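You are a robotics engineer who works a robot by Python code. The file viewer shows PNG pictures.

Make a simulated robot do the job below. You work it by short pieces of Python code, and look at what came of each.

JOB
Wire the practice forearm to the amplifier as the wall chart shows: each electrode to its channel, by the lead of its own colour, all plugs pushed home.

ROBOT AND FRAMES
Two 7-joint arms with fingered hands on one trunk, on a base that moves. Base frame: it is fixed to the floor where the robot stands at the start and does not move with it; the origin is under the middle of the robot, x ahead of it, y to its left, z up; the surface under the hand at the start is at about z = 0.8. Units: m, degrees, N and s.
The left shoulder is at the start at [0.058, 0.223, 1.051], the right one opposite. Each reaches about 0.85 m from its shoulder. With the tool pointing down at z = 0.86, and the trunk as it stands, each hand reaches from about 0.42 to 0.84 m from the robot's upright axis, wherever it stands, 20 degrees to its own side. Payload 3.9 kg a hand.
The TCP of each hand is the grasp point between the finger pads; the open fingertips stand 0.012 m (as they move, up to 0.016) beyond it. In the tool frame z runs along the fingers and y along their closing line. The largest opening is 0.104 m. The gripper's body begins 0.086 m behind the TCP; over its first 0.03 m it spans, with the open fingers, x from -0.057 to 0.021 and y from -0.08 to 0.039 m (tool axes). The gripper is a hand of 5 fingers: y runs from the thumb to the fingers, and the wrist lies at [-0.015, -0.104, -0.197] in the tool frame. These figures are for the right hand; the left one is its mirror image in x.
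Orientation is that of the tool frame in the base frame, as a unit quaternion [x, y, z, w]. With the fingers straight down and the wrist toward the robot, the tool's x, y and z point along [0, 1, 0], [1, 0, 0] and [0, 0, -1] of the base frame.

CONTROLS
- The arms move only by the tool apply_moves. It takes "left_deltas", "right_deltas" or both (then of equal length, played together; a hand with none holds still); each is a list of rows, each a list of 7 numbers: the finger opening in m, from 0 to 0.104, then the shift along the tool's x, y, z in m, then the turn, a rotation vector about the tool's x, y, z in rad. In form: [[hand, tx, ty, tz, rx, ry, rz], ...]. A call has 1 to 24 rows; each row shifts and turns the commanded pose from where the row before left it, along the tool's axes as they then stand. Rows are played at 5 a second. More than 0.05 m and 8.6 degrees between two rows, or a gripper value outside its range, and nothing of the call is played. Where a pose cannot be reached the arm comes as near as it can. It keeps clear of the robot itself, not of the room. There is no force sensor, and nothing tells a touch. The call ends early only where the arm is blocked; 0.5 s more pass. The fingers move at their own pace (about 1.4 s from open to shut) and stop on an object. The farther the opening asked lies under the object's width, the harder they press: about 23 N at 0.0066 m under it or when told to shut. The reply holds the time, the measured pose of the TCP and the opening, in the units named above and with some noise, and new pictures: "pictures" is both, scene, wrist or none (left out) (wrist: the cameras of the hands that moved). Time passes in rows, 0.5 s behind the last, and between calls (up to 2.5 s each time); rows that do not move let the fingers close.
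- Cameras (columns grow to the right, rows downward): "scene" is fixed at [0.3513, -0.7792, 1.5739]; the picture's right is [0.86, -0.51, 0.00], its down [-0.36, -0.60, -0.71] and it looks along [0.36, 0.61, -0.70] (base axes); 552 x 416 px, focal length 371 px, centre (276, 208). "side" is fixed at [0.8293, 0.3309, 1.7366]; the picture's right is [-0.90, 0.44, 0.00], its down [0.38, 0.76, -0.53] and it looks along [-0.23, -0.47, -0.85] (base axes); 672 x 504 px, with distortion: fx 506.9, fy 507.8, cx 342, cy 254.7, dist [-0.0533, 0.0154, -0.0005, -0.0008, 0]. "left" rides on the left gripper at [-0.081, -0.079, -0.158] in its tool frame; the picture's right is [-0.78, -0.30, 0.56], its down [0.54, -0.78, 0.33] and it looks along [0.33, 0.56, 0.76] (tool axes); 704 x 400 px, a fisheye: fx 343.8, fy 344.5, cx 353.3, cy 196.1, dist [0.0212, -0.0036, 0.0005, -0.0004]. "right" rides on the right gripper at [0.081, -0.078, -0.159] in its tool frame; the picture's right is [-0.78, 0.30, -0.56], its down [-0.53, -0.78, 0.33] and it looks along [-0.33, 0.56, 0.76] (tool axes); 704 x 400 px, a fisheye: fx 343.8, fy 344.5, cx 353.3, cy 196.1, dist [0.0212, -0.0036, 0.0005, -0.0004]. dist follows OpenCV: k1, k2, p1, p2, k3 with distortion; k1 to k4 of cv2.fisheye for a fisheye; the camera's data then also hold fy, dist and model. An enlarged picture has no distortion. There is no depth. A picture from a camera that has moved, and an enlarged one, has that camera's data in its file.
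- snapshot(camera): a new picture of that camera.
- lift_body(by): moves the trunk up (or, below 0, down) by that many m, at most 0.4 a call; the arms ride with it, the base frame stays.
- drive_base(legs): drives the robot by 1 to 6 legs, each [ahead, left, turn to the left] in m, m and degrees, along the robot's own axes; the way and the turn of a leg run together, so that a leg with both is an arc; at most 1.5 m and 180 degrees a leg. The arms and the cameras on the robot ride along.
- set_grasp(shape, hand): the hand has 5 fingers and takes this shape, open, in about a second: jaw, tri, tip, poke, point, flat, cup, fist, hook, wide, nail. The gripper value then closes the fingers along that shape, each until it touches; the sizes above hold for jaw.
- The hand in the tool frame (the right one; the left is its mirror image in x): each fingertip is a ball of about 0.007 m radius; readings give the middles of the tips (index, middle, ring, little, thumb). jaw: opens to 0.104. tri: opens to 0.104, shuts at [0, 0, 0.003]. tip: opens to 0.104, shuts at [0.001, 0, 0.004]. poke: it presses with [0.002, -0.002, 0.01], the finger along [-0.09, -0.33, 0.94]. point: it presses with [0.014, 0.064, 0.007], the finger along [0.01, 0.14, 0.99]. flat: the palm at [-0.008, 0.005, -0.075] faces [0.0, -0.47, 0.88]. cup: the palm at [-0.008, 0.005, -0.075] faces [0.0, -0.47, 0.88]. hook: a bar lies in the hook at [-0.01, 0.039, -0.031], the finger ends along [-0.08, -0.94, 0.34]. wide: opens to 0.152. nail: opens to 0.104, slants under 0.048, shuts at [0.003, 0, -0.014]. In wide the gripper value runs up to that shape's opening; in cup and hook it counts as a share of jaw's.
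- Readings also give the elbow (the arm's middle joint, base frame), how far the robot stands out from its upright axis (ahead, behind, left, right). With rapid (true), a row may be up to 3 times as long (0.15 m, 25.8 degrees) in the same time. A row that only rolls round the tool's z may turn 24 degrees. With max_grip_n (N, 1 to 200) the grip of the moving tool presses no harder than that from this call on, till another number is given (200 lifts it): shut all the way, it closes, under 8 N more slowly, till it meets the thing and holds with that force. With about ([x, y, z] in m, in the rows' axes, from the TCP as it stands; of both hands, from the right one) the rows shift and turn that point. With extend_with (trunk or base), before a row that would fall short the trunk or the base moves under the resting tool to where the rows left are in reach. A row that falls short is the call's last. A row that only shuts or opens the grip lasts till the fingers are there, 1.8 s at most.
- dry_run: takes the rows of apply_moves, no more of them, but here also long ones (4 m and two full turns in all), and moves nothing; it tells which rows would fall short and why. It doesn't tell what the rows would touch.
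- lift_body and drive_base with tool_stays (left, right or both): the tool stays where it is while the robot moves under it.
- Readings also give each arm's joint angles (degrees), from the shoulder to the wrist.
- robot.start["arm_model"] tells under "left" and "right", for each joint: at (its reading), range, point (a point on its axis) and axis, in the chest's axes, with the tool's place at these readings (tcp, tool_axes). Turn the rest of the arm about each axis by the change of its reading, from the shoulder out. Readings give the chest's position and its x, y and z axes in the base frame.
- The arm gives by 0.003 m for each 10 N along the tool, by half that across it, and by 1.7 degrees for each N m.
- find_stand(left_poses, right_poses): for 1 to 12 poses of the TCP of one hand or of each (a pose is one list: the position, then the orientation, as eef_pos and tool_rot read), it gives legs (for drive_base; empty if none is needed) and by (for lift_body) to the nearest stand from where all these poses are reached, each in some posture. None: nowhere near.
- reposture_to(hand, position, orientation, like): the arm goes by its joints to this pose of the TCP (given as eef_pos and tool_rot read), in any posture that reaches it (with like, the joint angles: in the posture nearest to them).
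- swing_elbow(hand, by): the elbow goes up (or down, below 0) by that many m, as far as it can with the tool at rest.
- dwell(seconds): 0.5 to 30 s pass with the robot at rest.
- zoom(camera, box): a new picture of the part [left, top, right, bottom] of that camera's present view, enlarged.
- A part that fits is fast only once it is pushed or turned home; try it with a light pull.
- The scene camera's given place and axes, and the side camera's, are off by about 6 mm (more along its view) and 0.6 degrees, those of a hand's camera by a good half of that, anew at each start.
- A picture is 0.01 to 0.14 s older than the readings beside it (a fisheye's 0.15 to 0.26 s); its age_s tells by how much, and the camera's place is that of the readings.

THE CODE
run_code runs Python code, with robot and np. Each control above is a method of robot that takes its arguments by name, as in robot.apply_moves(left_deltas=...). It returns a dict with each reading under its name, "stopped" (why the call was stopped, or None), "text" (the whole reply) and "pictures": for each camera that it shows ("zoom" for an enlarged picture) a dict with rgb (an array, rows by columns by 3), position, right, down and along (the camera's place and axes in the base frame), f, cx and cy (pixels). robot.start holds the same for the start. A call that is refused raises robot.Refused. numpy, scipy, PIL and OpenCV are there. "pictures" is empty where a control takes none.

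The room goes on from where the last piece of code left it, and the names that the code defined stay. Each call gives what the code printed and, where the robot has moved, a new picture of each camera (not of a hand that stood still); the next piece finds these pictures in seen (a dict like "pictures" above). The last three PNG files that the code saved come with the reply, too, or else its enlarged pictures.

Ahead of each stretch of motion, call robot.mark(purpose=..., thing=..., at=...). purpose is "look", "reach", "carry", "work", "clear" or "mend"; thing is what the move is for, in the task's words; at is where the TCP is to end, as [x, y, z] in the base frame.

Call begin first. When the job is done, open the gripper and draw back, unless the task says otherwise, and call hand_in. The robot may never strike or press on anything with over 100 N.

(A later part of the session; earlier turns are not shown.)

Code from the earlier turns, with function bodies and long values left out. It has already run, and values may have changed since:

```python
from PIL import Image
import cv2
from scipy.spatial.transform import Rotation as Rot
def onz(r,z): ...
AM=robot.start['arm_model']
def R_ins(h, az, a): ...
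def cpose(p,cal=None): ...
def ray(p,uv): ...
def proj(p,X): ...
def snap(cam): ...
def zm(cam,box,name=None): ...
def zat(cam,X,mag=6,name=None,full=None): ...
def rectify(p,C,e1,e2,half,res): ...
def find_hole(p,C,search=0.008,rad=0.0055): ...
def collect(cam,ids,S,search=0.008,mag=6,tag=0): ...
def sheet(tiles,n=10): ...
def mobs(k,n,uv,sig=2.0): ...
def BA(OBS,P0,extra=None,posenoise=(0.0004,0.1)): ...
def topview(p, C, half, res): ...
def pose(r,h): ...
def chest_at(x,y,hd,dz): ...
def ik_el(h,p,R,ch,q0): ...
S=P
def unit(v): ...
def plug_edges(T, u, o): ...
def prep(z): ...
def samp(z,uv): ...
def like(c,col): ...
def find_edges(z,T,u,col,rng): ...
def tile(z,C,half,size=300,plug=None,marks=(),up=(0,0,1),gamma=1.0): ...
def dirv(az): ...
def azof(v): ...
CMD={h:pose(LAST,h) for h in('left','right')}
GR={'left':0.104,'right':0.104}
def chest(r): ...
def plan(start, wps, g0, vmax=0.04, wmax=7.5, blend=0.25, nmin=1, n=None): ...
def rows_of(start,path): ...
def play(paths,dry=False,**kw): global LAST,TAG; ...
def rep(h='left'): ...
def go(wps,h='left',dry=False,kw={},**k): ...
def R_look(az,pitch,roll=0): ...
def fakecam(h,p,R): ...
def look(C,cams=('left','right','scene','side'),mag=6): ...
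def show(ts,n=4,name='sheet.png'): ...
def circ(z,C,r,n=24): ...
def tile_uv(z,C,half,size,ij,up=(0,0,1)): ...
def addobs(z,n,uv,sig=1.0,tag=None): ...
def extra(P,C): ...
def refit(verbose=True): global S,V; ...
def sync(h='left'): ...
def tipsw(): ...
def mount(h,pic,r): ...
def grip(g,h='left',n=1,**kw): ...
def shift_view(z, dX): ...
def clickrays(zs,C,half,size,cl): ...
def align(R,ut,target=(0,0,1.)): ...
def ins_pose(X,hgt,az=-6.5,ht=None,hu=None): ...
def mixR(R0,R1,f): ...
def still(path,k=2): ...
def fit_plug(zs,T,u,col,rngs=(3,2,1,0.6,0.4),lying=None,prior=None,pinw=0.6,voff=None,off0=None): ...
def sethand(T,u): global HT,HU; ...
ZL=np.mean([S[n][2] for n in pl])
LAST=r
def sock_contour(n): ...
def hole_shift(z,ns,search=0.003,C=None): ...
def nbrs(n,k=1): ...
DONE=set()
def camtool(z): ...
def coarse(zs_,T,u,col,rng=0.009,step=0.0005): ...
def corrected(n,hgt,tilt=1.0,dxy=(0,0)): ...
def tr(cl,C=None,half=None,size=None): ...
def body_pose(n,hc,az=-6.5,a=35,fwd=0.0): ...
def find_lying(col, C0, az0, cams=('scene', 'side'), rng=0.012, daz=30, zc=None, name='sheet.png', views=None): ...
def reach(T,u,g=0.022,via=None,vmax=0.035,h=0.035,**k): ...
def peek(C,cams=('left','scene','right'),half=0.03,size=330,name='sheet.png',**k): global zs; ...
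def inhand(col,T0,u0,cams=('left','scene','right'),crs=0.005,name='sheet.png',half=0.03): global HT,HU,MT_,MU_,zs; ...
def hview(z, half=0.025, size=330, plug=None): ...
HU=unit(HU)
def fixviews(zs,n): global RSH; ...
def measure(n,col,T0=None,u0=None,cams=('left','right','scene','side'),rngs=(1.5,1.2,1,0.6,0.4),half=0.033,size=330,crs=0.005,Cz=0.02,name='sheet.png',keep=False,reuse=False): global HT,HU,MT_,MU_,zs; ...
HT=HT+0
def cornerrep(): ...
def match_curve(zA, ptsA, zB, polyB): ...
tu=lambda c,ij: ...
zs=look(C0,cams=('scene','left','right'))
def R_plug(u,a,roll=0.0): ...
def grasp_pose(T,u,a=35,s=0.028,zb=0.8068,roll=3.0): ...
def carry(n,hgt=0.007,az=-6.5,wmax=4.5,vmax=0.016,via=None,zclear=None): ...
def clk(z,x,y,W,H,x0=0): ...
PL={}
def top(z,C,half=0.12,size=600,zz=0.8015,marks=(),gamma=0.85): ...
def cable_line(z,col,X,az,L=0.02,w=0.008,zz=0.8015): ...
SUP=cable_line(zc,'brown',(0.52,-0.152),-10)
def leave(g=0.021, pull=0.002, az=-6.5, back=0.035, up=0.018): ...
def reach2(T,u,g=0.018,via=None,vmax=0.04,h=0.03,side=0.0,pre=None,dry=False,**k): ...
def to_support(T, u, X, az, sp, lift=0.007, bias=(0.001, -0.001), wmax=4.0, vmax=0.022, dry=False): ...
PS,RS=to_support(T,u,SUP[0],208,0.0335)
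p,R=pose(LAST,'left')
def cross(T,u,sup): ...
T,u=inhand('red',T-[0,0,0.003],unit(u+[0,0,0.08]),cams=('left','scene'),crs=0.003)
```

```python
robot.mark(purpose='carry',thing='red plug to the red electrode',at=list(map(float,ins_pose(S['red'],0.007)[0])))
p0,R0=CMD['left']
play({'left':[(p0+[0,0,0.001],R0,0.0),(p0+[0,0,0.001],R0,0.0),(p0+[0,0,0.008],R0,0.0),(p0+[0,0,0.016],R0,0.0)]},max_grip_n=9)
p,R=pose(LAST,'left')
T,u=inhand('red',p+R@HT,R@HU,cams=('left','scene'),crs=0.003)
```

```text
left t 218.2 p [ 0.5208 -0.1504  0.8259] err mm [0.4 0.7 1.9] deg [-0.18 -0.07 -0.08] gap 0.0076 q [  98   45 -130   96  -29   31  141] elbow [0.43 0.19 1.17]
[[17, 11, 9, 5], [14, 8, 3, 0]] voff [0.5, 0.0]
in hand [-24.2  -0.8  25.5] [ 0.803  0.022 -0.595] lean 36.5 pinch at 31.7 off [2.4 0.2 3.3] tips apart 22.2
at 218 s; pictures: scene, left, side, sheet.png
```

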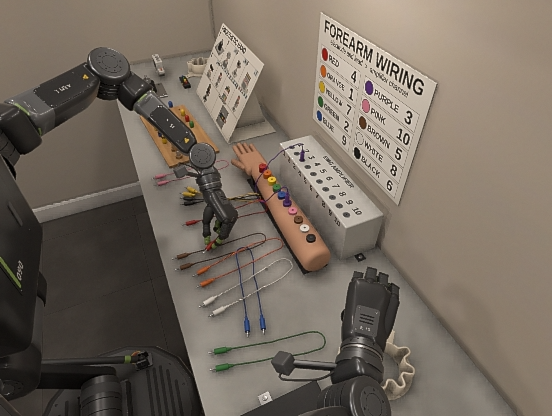

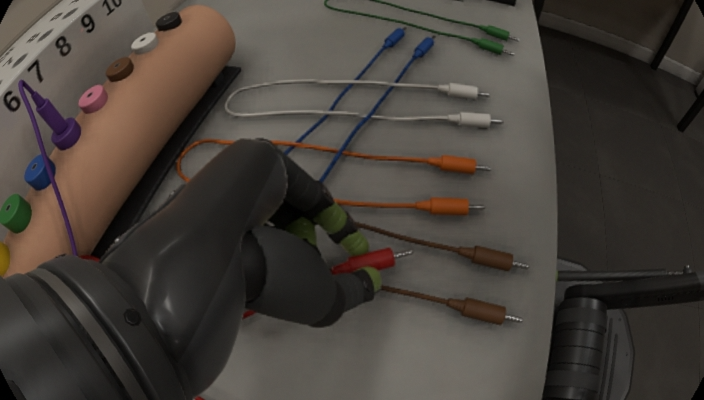

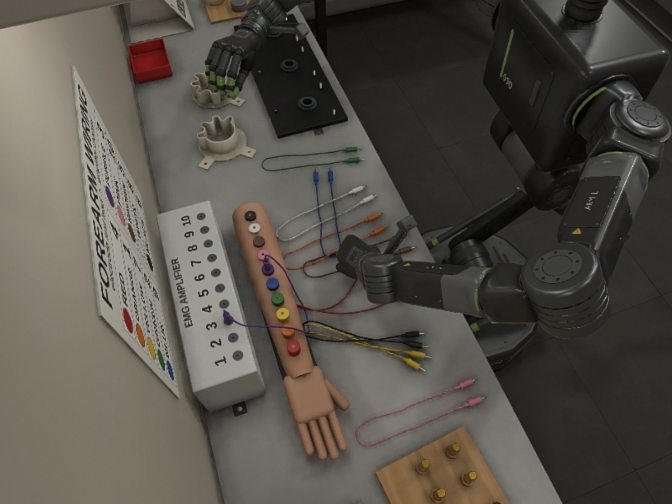

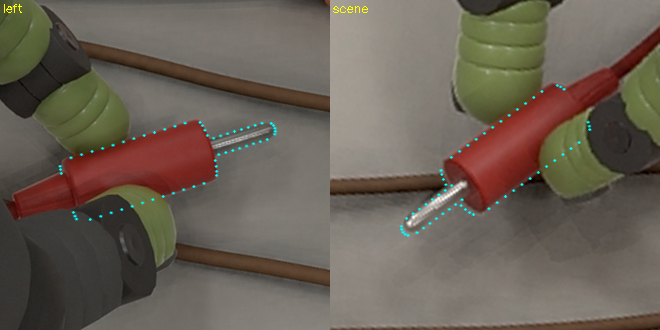

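```python
HT=HT-0.002*np.array([0.59,0,0.8])
carry('red',hgt=0.006)
T,u=measure('red','red',crs=0.004,half=0.033)
```

```text
left t 225.6 p [ 0.7513 -0.0087  0.9309] err mm [ 0.  -1.7  0.2] deg [-0.    0.06  0.08] gap 0.0076 q [ 85  64 -98  89 -49  19  66] elbow [0.36 0.27 1.14]
29 [-0.0016, 0.0108, 0.0039] [-0.0006, -0.0114, 0.0028]
L [-0.4 -0.9  0.3] 0.48 0.33  | R [0.8 0.2 2.1] 0.24 0.20  | 
inliers [[17, 16, 9, 5], [5, 11, 8, 4], [4, 16, 5, 5], [4, 0, 3, 0]] voff [0.18, 0.1, 0.06, 0.03]
in hand [-24.2  -1.   25.4] [ 0.812  0.033 -0.583] lean 35.7 pinch at 32.1 out 3.2 change [ 1.1 -0.2  1.5]
TIP-HOLE mm [0.21 0.05 6.29] tilt deg [ 0.8 -0.7] tool-CMD [-1.6  0.   0.2]
at 226 s; pictures: scene, left, side, sheet.png
```

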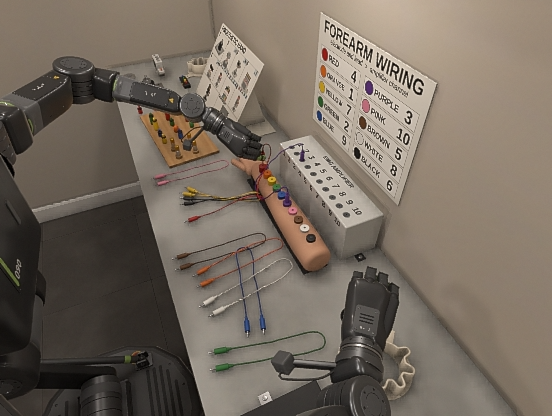

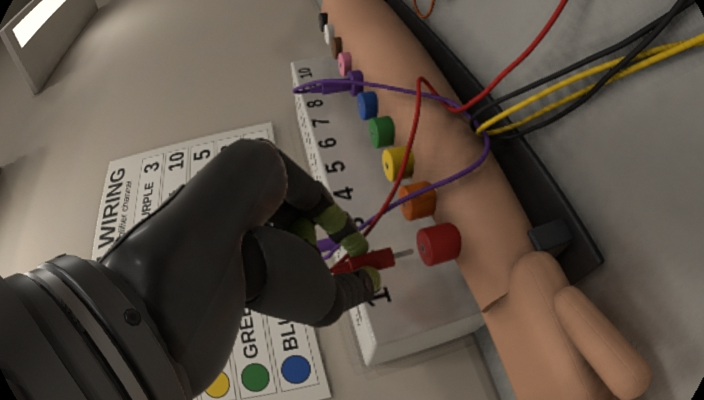

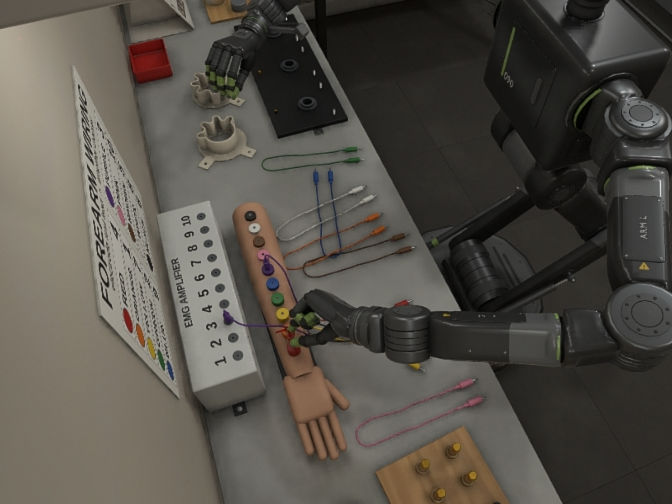

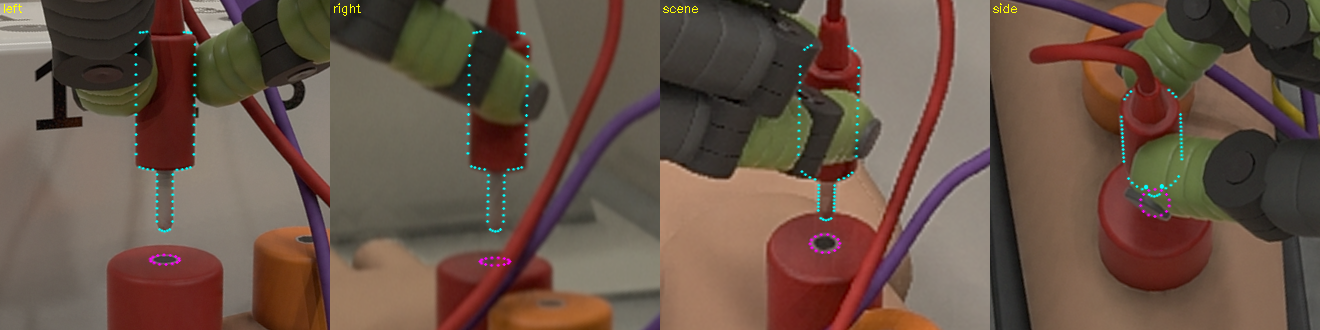

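```python
def ball_marks(z,c,r=0.007,n=28):
    o,_=cpose(z); v=unit(c-o); e1=unit(np.cross(v,[0,0,1.])); e2=np.cross(v,e1); t=np.linspace(0,2*np.pi,n,endpoint=False)
    return c+r*(np.cos(t)[:,None]*e1+np.sin(t)[:,None]*e2)
pc,Rc=camtool(zs['left']); tw=pc+np.array(LAST['left_fingertips'])[[0,4]]@Rc.T
C=T+u*0.032
show([tile(z,C,0.026,520,plug=(T+z['off'],u),marks=[ball_marks(z,tw[0]),ball_marks(z,tw[1])],gamma=0.7) for z in zs.values()],2)
```

```text
at 226 s; pictures: sheet.png
```

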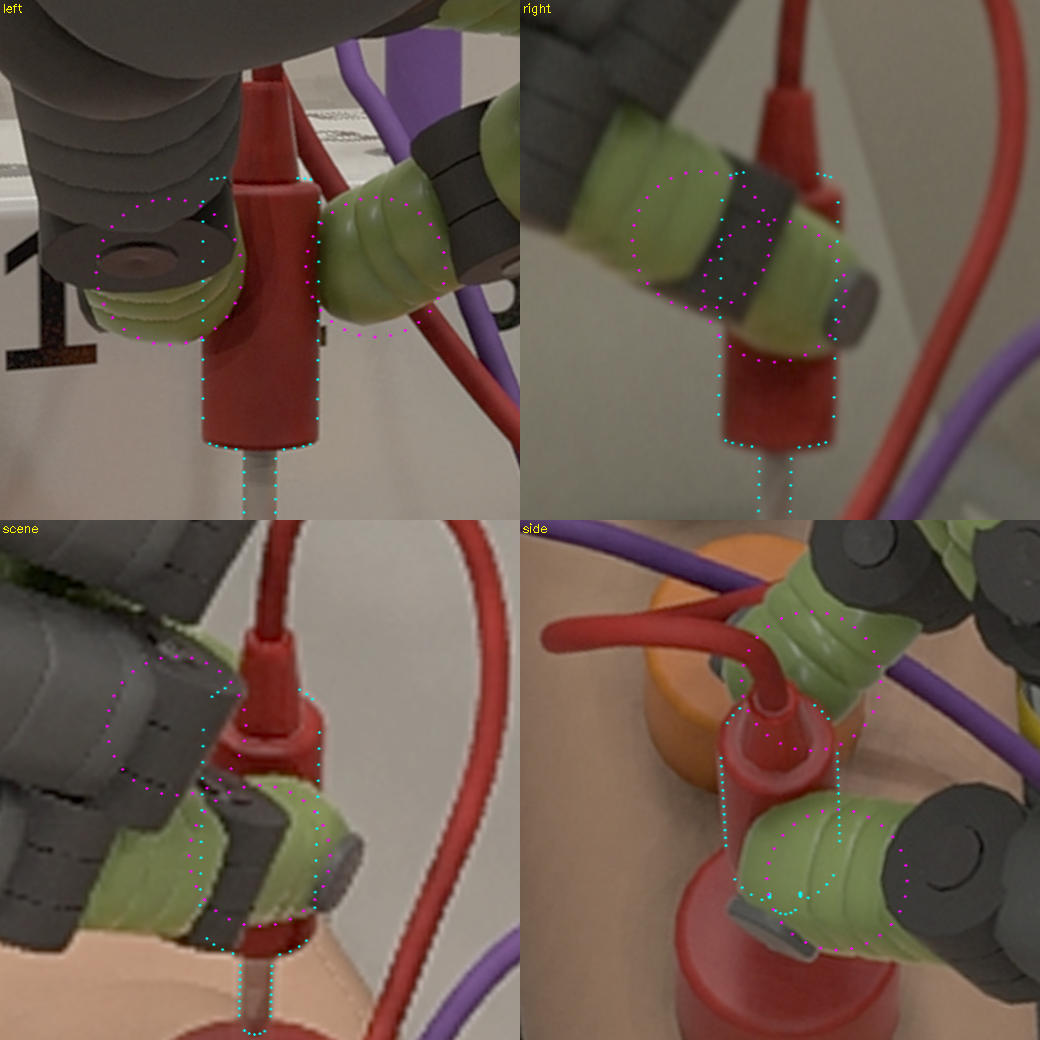

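```python
p1,R1=corrected('red',0.0,tilt=0.0)
robot.mark(purpose='work',thing='red plug into the red electrode',at=list(map(float,p1-[0,0,0.014])))
play({'left':[(p1+[0,y,-d],R1,0.0) for y,d in ((0,-0.003),(0,0.0),(0,0.002),(0.0003,0.0045),(0.0008,0.007),(0.0012,0.009),(0.0012,0.009))]})
print(LAST['left_fingertips'][0],LAST['left_fingertips'][4])
T,u=measure('red','red',T0=S['red']+[0,0,-0.005],u0=unit([0,0,1]),crs=0,half=0.03,rngs=(3,2,1,0.6,0.4))
```

```text
left t 227.7 p [ 0.7515 -0.0077  0.9178] err mm [ 0.5 -1.9  2.4] deg [-0.1   0.06  0.03] gap 0.0096 q [ 82  63 -96  88 -47  18  63] elbow [0.37 0.27 1.13]
[-0.0015, 0.0101, 0.0027] [-0.0006, -0.0114, 0.0028]
L [-0.6 -0.4 -1.2] 0.29 0.25  | R [-1.9  1.5  2.3] 0.27 0.23 NO | 
inliers [[12, 12, 8, 4], [4, 9, 2, 2], [5, 13, 4, 0], [5, 0, 2, 0]] voff [0.08, 0.0, 0.06, 0.04]
in hand [-23.5  -1.6  22.9] [ 0.814  0.029 -0.58 ] lean 35.4 pinch at 30.2 out 1.8 change [ 0.7 -0.6 -2.4]
TIP-HOLE mm [ 0.05  0.08 -4.76] tilt deg [ 0.9 -0.4] tool-CMD [-0.2 -1.8  2.5]
at 228 s; pictures: scene, left, side, sheet.png
```

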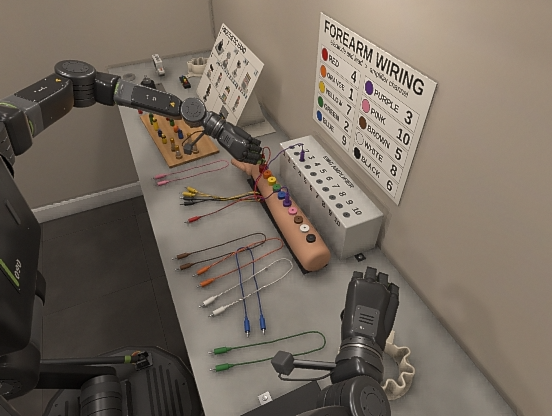

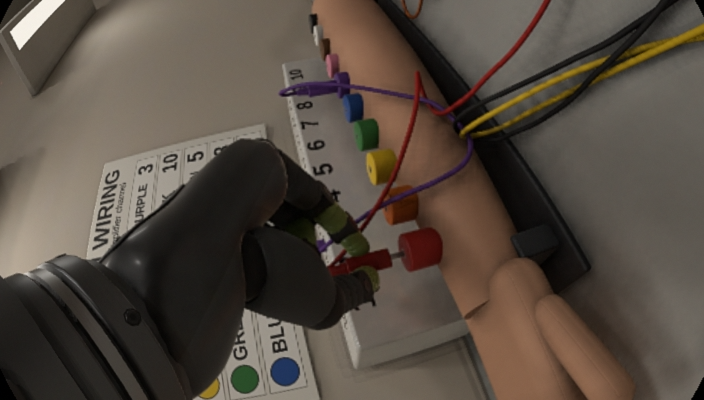

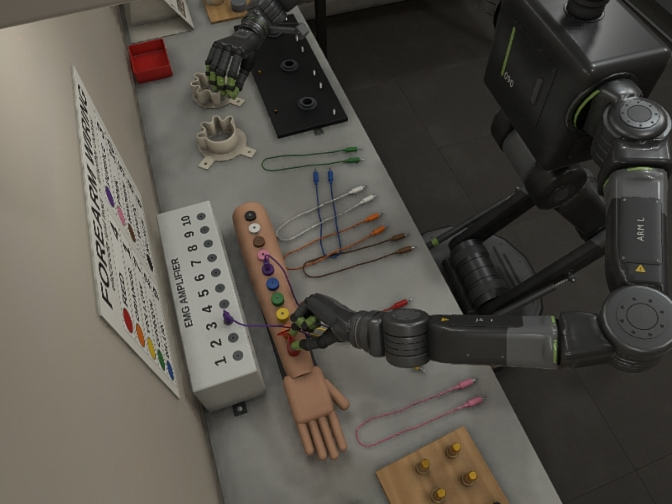

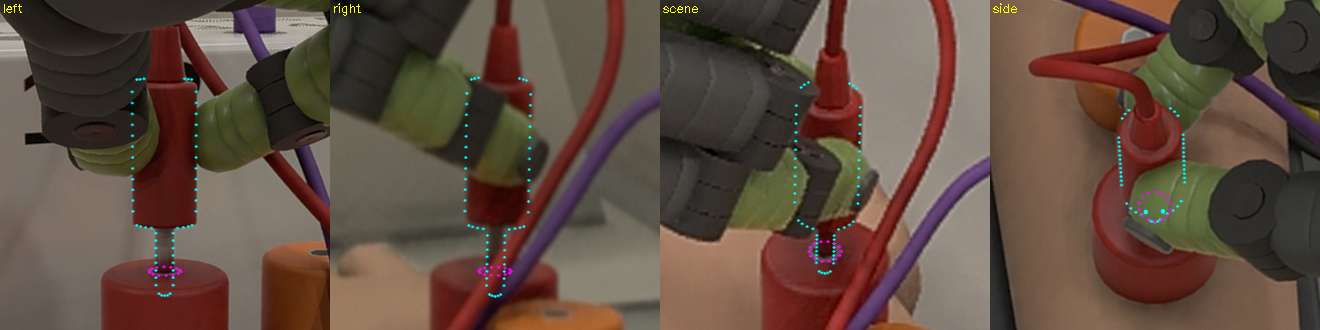

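```python
p0,R0=CMD['left']
play({'left':[(p0+[0,y,-d],R0,0.0) for y,d in ((0,0),(0.0003,0.002),(0.0006,0.0045),(0.001,0.007),(0.0016,0.0095),(0.0022,0.012),(0.0024,0.013),(0.0024,0.013))]},max_grip_n=19)
print(LAST['left_fingertips'][0],LAST['left_fingertips'][4])
T,u=measure('red','red',T0=S['red']+[0,0,-0.012],u0=unit([0,0,1]),crs=0,half=0.03,rngs=(3,2,1,0.6,0.4))
```

```text
left t 229.4 p [ 0.7511 -0.0055  0.9082] err mm [ 0.1 -2.1  5.8] deg [-0.22 -0.19 -0.02] gap 0.0074 q [ 79  63 -93  87 -46  18  59] elbow [0.36 0.27 1.12]
[-0.0013, 0.0087, 0.0027] [0.0011, -0.0081, 0.0021]
L [ 0.3  0.8 -0.7] 0.26 0.25 NO | R [-0.2  0.  -0.3] 0.26 0.23  | 
inliers [[11, 0, 5, 0], [6, 10, 1, 0], [5, 3, 2, 2], [6, 0, 3, 0]] voff [0.11, 0.05, 0.03, 0.02]
in hand [-21.8   0.6  25.5] [ 0.806  0.008 -0.592] lean 36.3 pinch at 30.3 out 4.4 change [1.7 2.1 2.5]
TIP-HOLE mm [  0.34  -0.5  -14.29] tilt deg [0.1 1.1] tool-CMD [-2.7 -2.2  6. ]
at 230 s; pictures: scene, left, side, sheet.png
```

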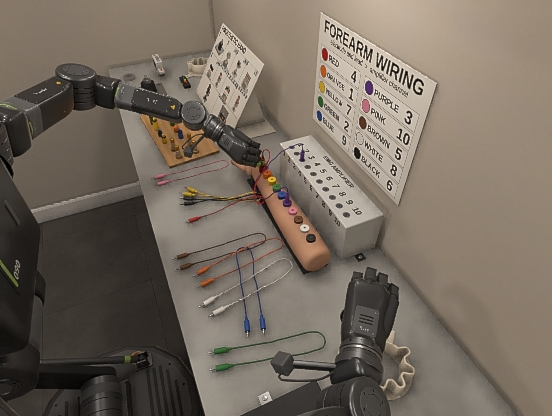

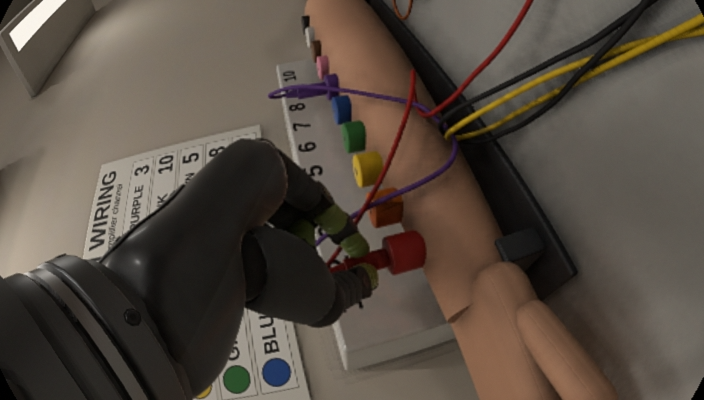

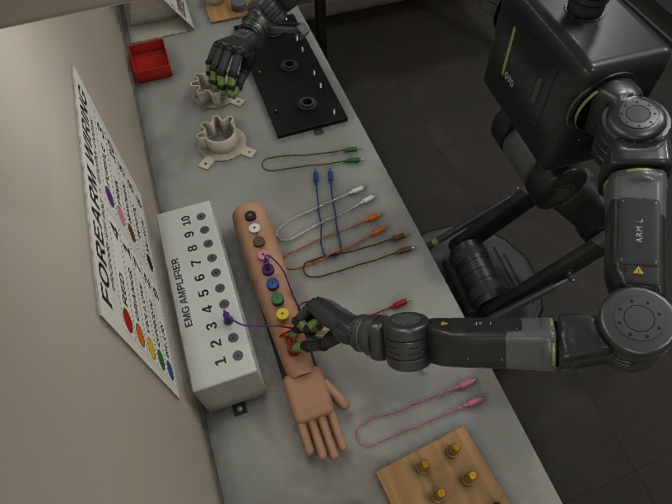

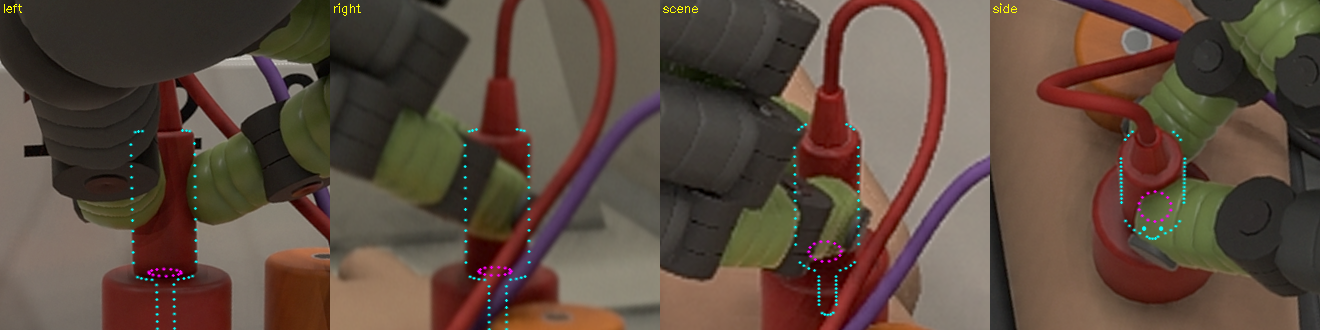

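```python
zs=look(S['red'],('left','right','scene'))
t1=[tile(z,S['red']+[0,0,0.004],0.016,330,gamma=0.7) for z in zs.values()]
b=zm('scene',[175,170,290,240]); a=zm('left',[400,0,704,200])
A=cv2.resize(a['rgb'],(990,int(990*a['rgb'].shape[0]/a['rgb'].shape[1]))); B=cv2.resize(b['rgb'],(990,int(990*b['rgb'].shape[0]/b['rgb'].shape[1])),interpolation=cv2.INTER_CUBIC)
g=lambda im:(255*(im/255.)**0.7).astype(np.uint8)
Image.fromarray(np.vstack([np.hstack(t1),g(B)[60:-100],g(A)[:520]])).save('sheet.png')
```

```text
at 230 s; pictures: sheet.png
```

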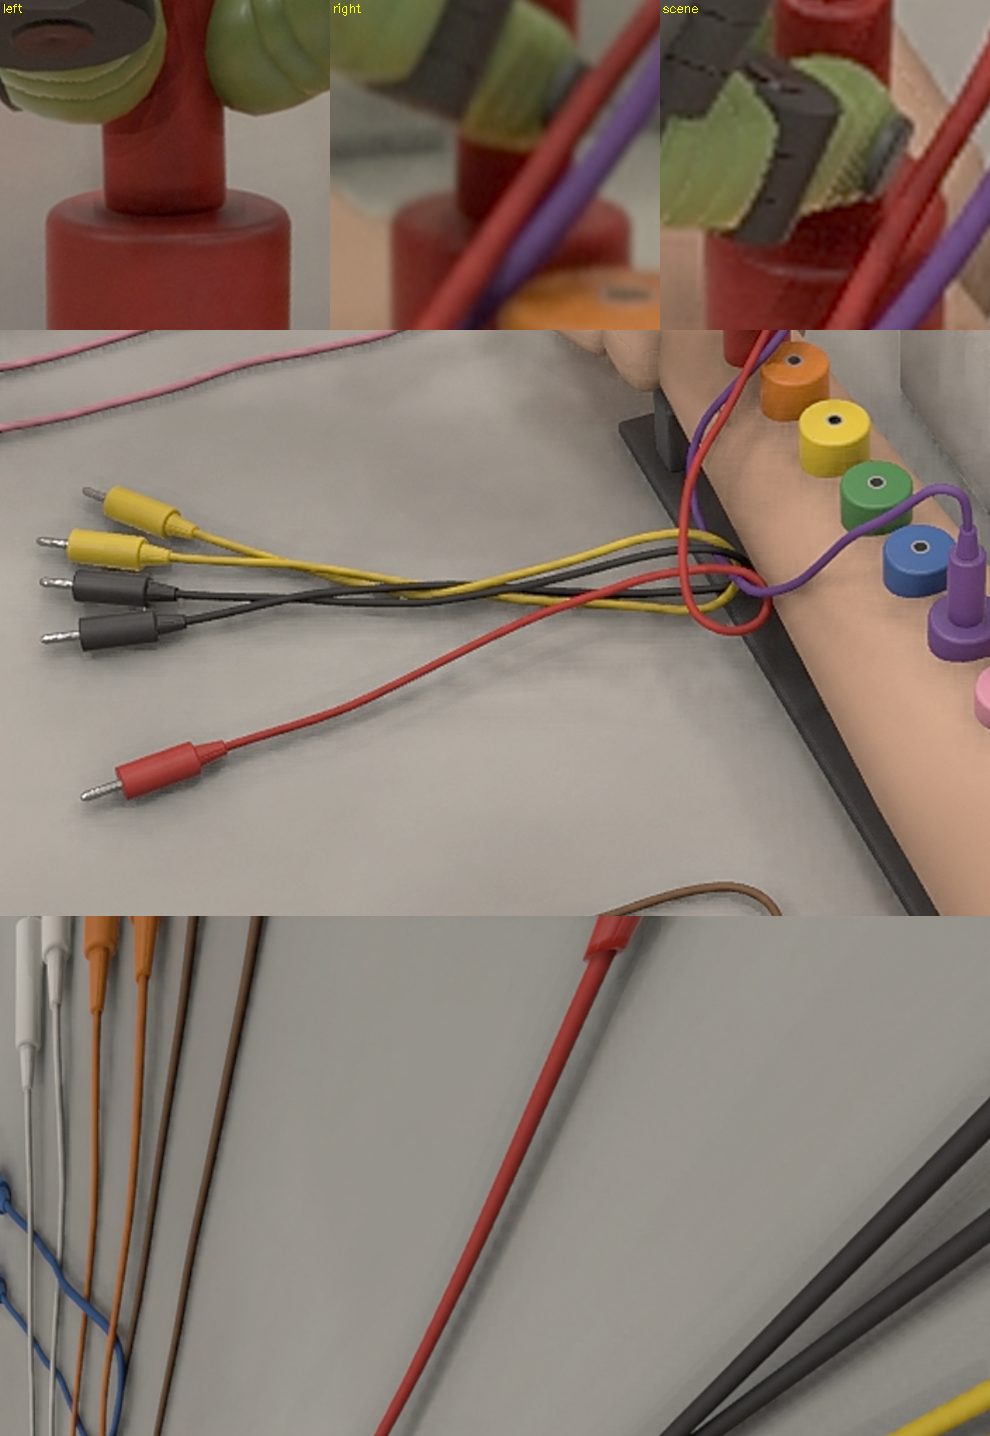

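```python
def finish(n,dz=None,dy=0.0,g=0.021,pull=0.002):
    # take the load off, pull lightly, let go
    p0,R0=CMD['left']; pm,_=pose(LAST,'left'); dz=(pm[2]-p0[2]-0.0006) if dz is None else dz
    pn=p0+[0,-dy,dz]; robot.mark(purpose='work',thing='plug in %s: light pull'%(('channel %d'%n) if not isinstance(n,str) else 'the %s electrode'%n),at=list(map(float,pn)))
    play({'left':[((p0+pn)/2,R0,0.0),(pn+[0,0,pull*0.5],R0,0.0),(pn+[0,0,pull],R0,0.0),(pn+[0,0,pull],R0,0.0),(pn,R0,g),(pn,R0,g)]},max_grip_n=12)
    DONE.add(n)
    return (pn-dirv(-6.5)*0.035+[0,0,0.018],R0,g)
def reach3(T,u,via,g=0.018,drag=0.0,gapside=1,side=0.0,h=0.03,vmax=0.04,**k):
    # gapside: +1 if the close neighbour is on the index side, -1 on the thumb side
    pg,Rg=grasp_pose(T,u,**k); y=unit(np.r_[Rg[:2,1],0])*gapside; up=np.array([0,0,1.])
    if drag:
        o=-(g/2+0.0073-0.0095); pa=pg+y*o; pb=pg+y*(o-drag); pg=pg-y*drag
        tail=[(pa+up*0.009,Rg,g),(pa+up*0.0045,Rg,g),(pa+up*0.004,Rg,g),((pa+pb)/2+up*0.004,Rg,g),(pb+up*0.004,Rg,g),(pb+up*0.004,Rg,g),(pg+y*(o*0.2)+up*0.003,Rg,g),(pg,Rg,g),(pg-up*0.0005,Rg,g)]; T=T-y*drag; ph=pa+up*0.002
    else:
        pg=pg+Rg[:,1]*side; ph=pg; tail=[(pg+up*dz,Rg,g) for dz in (0.007,0.0025,0,-0.0005)]
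    path=plan(CMD['left'],via+[(ph+up*(h+0.014),Rg,g),(ph+up*0.014,Rg,g)],GR['left'],vmax=vmax,wmax=7.3,blend=0.5)+tail
    r=play({'left':path}); tw=tipsw(); print(len(path),'tips z',tw[:,2].round(4),'mid - plug',((tw.mean(0)-(T+u*k.get('s',0.028)))*1000).round(1))
    return T,u
T,u=PL['yellowL']; T,u=find_lying('yellow',T+u*0.027,azof(-u),rng=0.004,daz=8)
zsd=zat('side',np.array([0.595,0.16,0.80]),5); SUP=cable_line(zsd,'pink',(0.595,0.16),-6,w=0.012)
w0=finish('red',dy=0.0025)
pg,Rg=grasp_pose(T,u,a=32,s=0.031); R0=CMD['left'][1]
robot.mark(purpose='reach',thing='yellow lead, first plug',at=list(map(float,pg)))
T,u=reach3(T,u,[w0,(np.array([0.63,0.045,0.935]),mixR(R0,Rg,0.5),0.018)],drag=0.011,a=32,s=0.031)
peek(T+u*0.028,cams=('left','scene','side'),half=0.035,size=400)
```

```text
lying yellow tip [0.5434 0.1177 0.8054] az 121.0 score 0.97 [[23, 16, 8, 5], [0, 5, 0, 3]] [0.0, 0.0]
cable pink side [0.5951 0.1608 0.8015] az -4 score 0.60
left t 231.3 p [ 0.7529 -0.0066  0.9079] err mm [ 1.9 -0.7  0.3] deg [-0.1   0.16  0.03] gap 0.0176 q [ 80  63 -95  87 -47  18  61] elbow [0.37 0.27 1.13]
left t 237.6 p [0.5684 0.0932 0.8121] err mm [-0.7 -0.8  2.7] deg [-0.19  0.12 -0.23] gap 0.0182 q [  88   34 -122   53  -58  103   65] elbow [0.46 0.14 1.12]
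26 tips z [0.8081 0.8105] mid - plug [-0.6 -1.4  3.9]
at 238 s; pictures: scene, left, side, sheet.png
```

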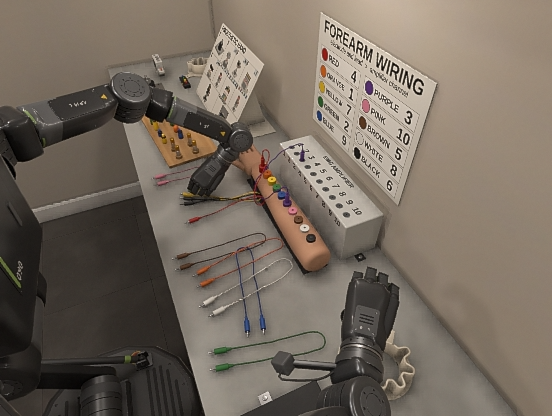

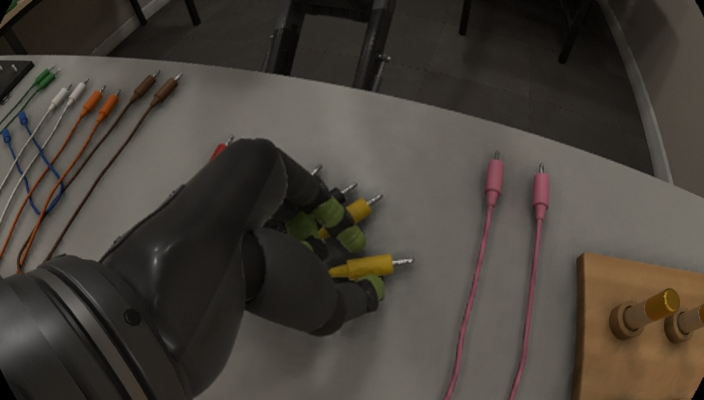

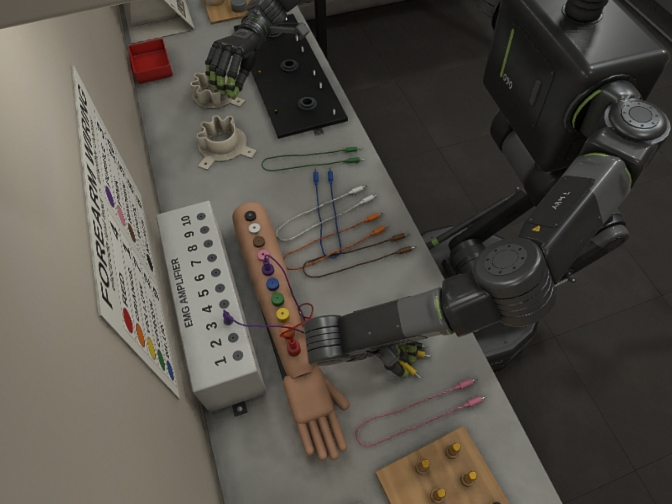

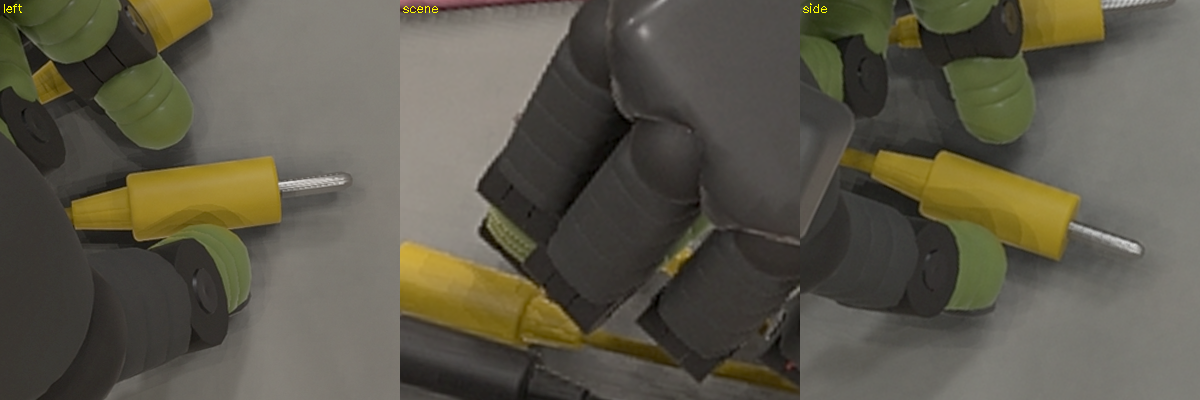

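```python
def pinch(col,T,u,cams=('left','scene','side'),crs=0.003,dz=0.0005,f=4):
    p0,R0=CMD['left']; p=p0-[0,0,dz]
    play({'left':[(p,R0,0.011),(p,R0,0.0),(p,R0,0.0)]},max_grip_n=f)
    print(LAST['left_fingertips'][0],LAST['left_fingertips'][4],'z',tipsw()[:,2].round(4))
    return inhand(col,T,u,cams=cams,crs=crs)
u=-dirv(116); T=tipsw().mean(0)-u*0.031; T[2]=ZL
T,u=pinch('yellow',T,u,cams=('left','side')); print(T,azof(-u))
```

```text
left t 238.9 p [0.5682 0.0931 0.8118] err mm [-0.9 -0.9  2.9] deg [-0.19  0.12 -0.23] gap 0.0112 q [  88   34 -122   52  -57  103   65] elbow [0.46 0.14 1.12]
[-0.0013, 0.0112, 0.0032] [-0.0012, -0.0114, 0.0015] z [0.8092 0.8117]
[[14, 16, 13, 5], [14, 7, 8, 2]] voff [1.2, 0.0]
in hand [-24.9  -4.2  23.1] [ 0.835  0.137 -0.534] lean 32.6 pinch at 31.4 off [2.5 0.2 4. ] tips apart 22.7
[0.5553 0.1231 0.8052] 112.98938439363148
at 239 s; pictures: scene, left, side, sheet.png
```

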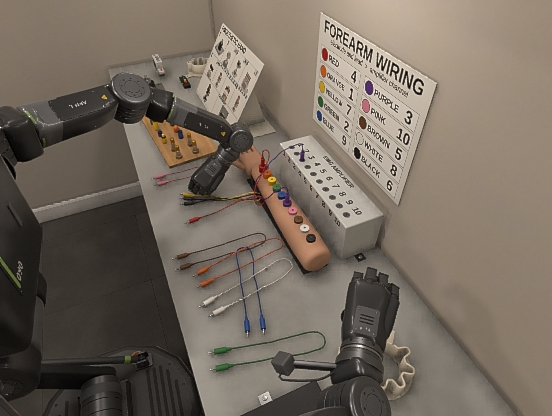

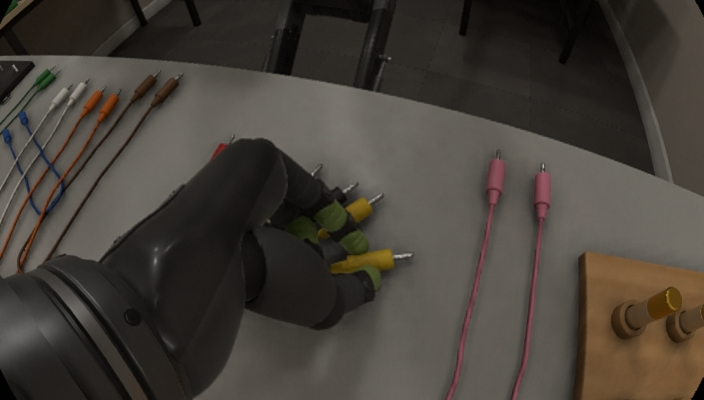

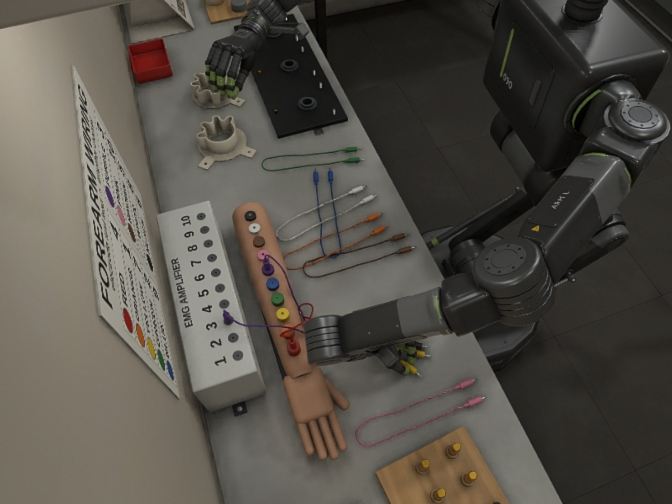

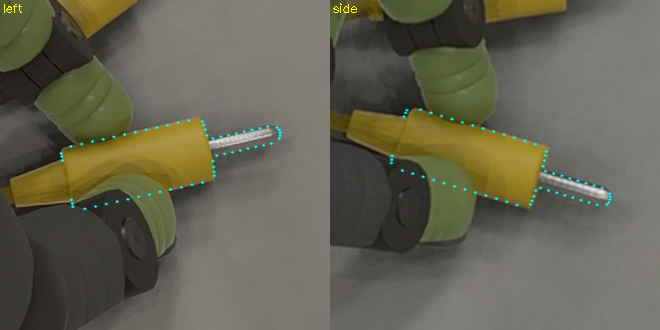

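```python
sd=snap('side'); print('practice thumb',[onz(ray(sd,np.array([345.,405])),z).round(3) for z in (0.82,0.85)])
def seat(col,T,u,sup,az,cams=('left','scene','side'),dsp=0.002,**k):
    global PS,RS
    p,R=pose(LAST,'left'); sp=min(0.034,(tipsw().mean(0)-T)@u+dsp)
    robot.mark(purpose='carry',thing='%s plug onto a cable, to seat the pinch'%col,at=list(map(float,sup[0]+[0,0,0.01])))
    PS,RS=to_support(T,u,sup[0],az,sp,**k)
    robot.mark(purpose='work',thing='%s plug: seat the pinch round its middle'%col,at=list(map(float,PS)))
    play({'left':[(PS+[0,0,dz],RS,0.0) for dz in (0.006,0.0035,0.0015,-0.0005,-0.0012)]},max_grip_n=1.5)
    print(LAST['left_fingertips'][0],LAST['left_fingertips'][4],'z',tipsw()[:,2].round(4))
    p,R=pose(LAST,'left'); u=unit(R@HU+[0,0,0.05]); C=p+R@(HT+HU*0.031)+[0,0,0.0028]
    T,u=inhand(col,C-u*0.031,u,cams=cams,crs=0.003); cross(T,u,sup); return T,u
T,u=seat('yellow',T,u,SUP,128,cams=('left','side'),bias=(-0.0005,-0.0005))
```

```text
practice thumb [array([0.711, 0.11 , 0.82 ]), array([0.715, 0.117, 0.85 ])]
left t 241.2 p [0.5971 0.1609 0.8187] err mm [ 1.3 -0.2  0.8] deg [ 0.06  0.14 -0.22] gap 0.0113 q [  80   28 -122   16  -53  114   52] elbow [0.47 0.11 1.08]
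left t 242.9 p [0.5971 0.1596 0.8124] err mm [ 1.3 -1.5  4.7] deg [ 0.17  0.1  -0.25] gap 0.0098 q [  77   25 -124    9  -51  115   49] elbow [0.46 0.09 1.07]
[-0.0012, 0.011, 0.0033] [-0.0005, -0.013, 0.0028] z [0.8097 0.811 ]
[[16, 8, 13, 5], [16, 10, 11, 5]] voff [0.8, 0.0]
in hand [-23.7  -4.9  25.1] [ 0.773  0.146 -0.617] lean 38.6 pinch at 31.9 off [1.8 0.7 2.4] tips apart 24.0
crossing at s=32.6, height there 5.6, pitch 6.0
at 244 s; pictures: scene, left, side, sheet.png
```

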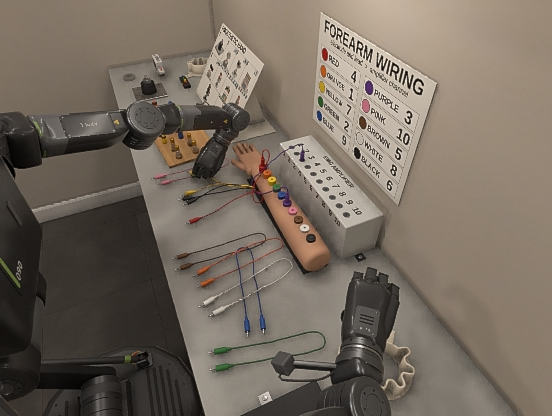

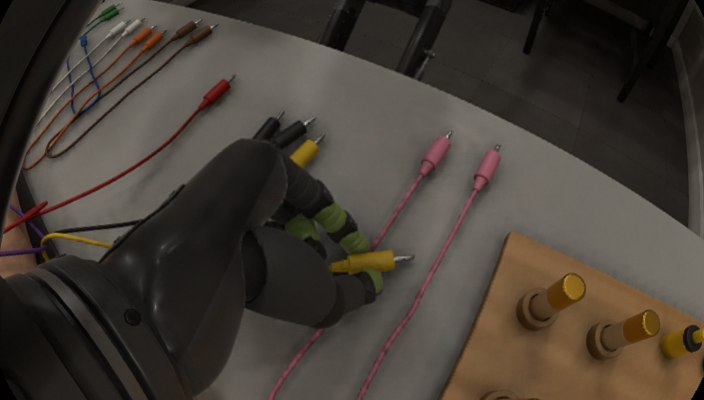

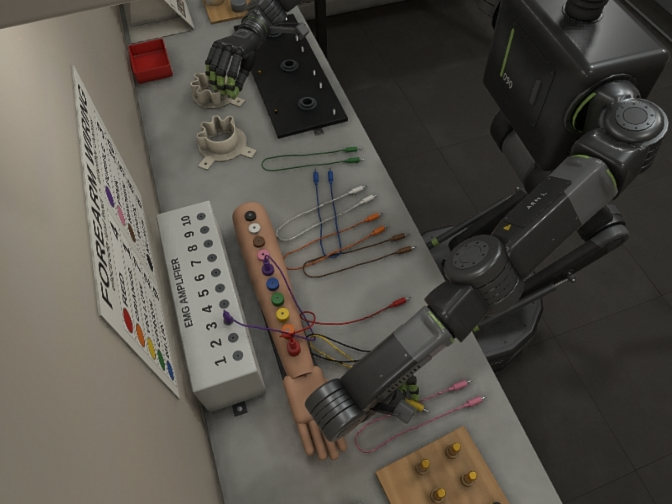

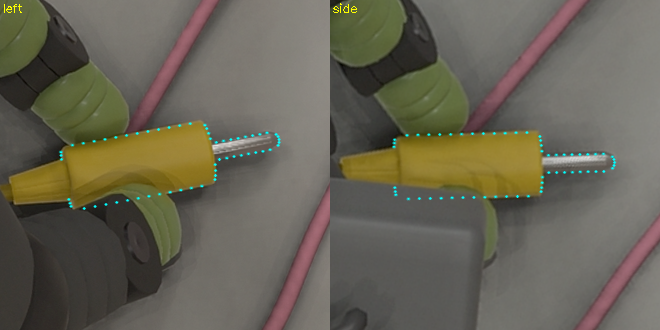

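```python
def carry2(n,hgt=0.006,az=-6.5,wmax=5.0,vmax=0.02,via=None,zclear=None,f=9,dry=False,dfront=None,adj=-0.001):
    global HT
    p0,R0=CMD['left']; nn=unit([-HU[2],0,HU[0]]); ht=HT+adj*nn
    p1,R1=ins_pose(S[n],hgt,az=az,ht=ht); fw=dirv(az)
    amp=not isinstance(n,str); zc=zclear or (p1[2]+(0.03 if amp else 0.03))
    front=p1-fw*(dfront or (0.15 if amp else 0.06)); front[2]=zc
    pl=p0+[0,0,0.012]; m=pl+(front-pl)*0.4; m[2]=pl[2]+(zc-pl[2])*0.65
    wps=(via or [(m,mixR(R0,R1,0.45))])+[(front,R1),(np.r_[(p1-fw*0.014)[:2],max(p1[2]+0.01,zc-0.012)],R1),(p1,R1)]
    path=[(p0+[0,0,0.002],R0,0.0),(p0+[0,0,0.003],R0,0.0),(pl,R0,0.0)]+still(plan((pl,R0),wps,0.0,vmax=vmax,wmax=wmax,blend=0.5),2)
    if dry:
        sub=path[2::2][:23]+[path[-1]]; return print(robot.dry_run(left_deltas=rows_of(CMD['left'],sub))['text'][:600])
    HT=ht; robot.mark(purpose='carry',thing=('plug to channel %d'%n) if amp else '%s plug to the %s electrode'%(n,n),at=list(map(float,p1)))
    r=play({'left':path},max_grip_n=f); print(len(path),r['left_fingertips'][0],r['left_fingertips'][4])
carry2('yellow',dry=True)
carry2('yellow')
T,u=measure('yellow','yellow',crs=0.005,half=0.033)
```

```text
every row is in reach
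left fingertips at the last pose, as now bent (base frame): [[0.745, -0.087, 0.93], [0.712, -0.063, 0.969], [0.715, -0.057, 0.986], [0.718, -0.055, 0.998], [0.748, -0.063, 0.928]]
left t 250.5 p [ 0.744  -0.0767  0.9315] err mm [ 0.2 -2.4  0.8] deg [-0.12 -0.17 -0.25] gap 0.0099 q [ 80  59 -92  91 -56  15  78] elbow [0.39 0.25 1.12]
29 [-0.0009, 0.0112, 0.0027] [-0.0007, -0.0119, 0.0029]
L [ 0.3  0.7 -0.4] 0.67 0.44  | R [-0.  -0.2 -0.8] 0.29 0.28  | 
inliers [[15, 16, 10, 5], [12, 14, 11, 4], [4, 15, 10, 2], [14, 8, 6, 0]] voff [0.23, 0.28, 0.09, 0.11]
in hand [-26.   -2.6  22.7] [ 0.858  0.071 -0.508] lean 30.6 pinch at 32.0 out 2.8 change [-1.7  2.3 -1.6]
TIP-HOLE mm [-4.12 -3.44  6.66] tilt deg [8.3 3.5] tool-CMD [-1.6 -1.3  0.6]
at 254 s; pictures: scene, left, side, sheet.png
```

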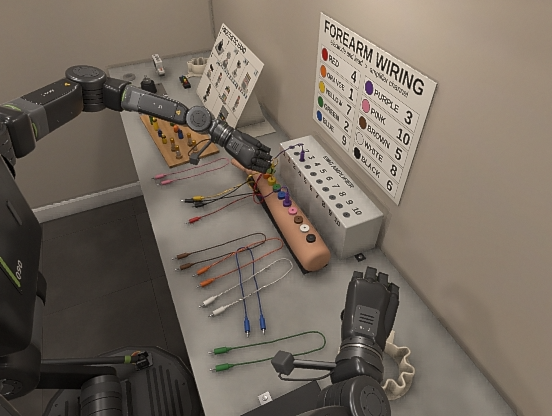

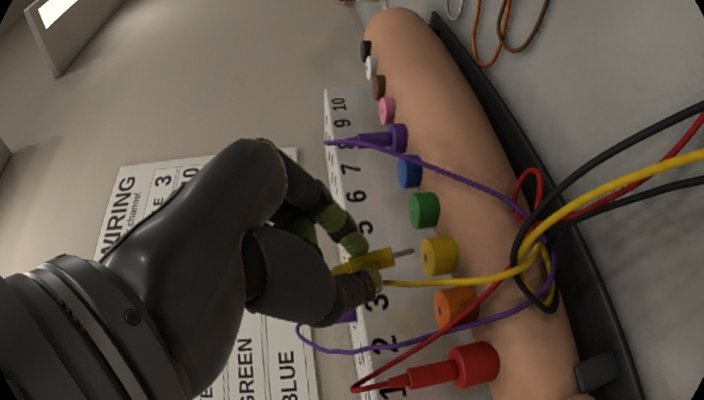

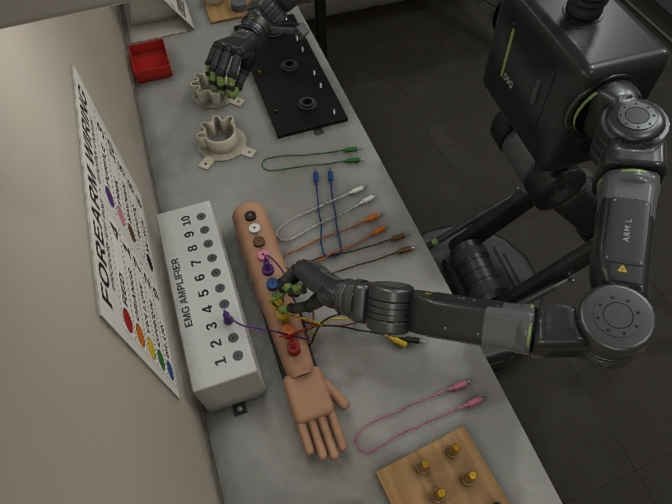

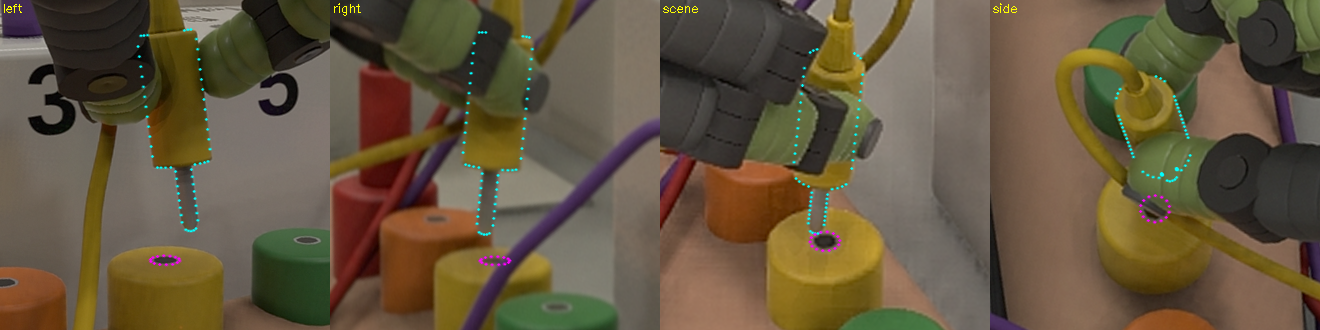

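```python
def hover(n,col,hgt=0.002,**k):
    p1,R1=corrected(n,hgt)
    play({'left':still(plan(CMD['left'],[(p1,R1)],0.0,n=3),2)})
    return measure(n,col,T0=S[n]+[0,0,hgt+0.0005],u0=unit([0,0,1]),crs=0,half=0.03,rngs=(2,1.5,1,0.6,0.4),**k)
T,u=hover('yellow','yellow')
```

```text
left t 255.6 p [ 0.7434 -0.0754  0.9262] err mm [ 0.4 -2.4  0.3] deg [-0.1   0.05 -0.32] gap 0.0099 q [ 81  60 -97  94 -63   6  77] elbow [0.38 0.25 1.12]
L [-0.6 -1.2  0.3] 0.51 0.39  | R [ 0.2 -0.2 -0.3] 0.29 0.28  | 
inliers [[16, 16, 9, 5], [7, 14, 9, 4], [7, 15, 5, 2], [13, 0, 2, 1]] voff [0.17, 0.29, 0.13, 0.07]
in hand [-27.1  -2.9  20.5] [ 0.871  0.063 -0.488] lean 29.3 pinch at 31.9 out 1.1 change [-1.1 -0.3 -2.2]
TIP-HOLE mm [-1.07  0.02  3.08] tilt deg [1.4 0.2] tool-CMD [-0.3 -1.9  1.2]
at 256 s; pictures: scene, left, side, sheet.png
```

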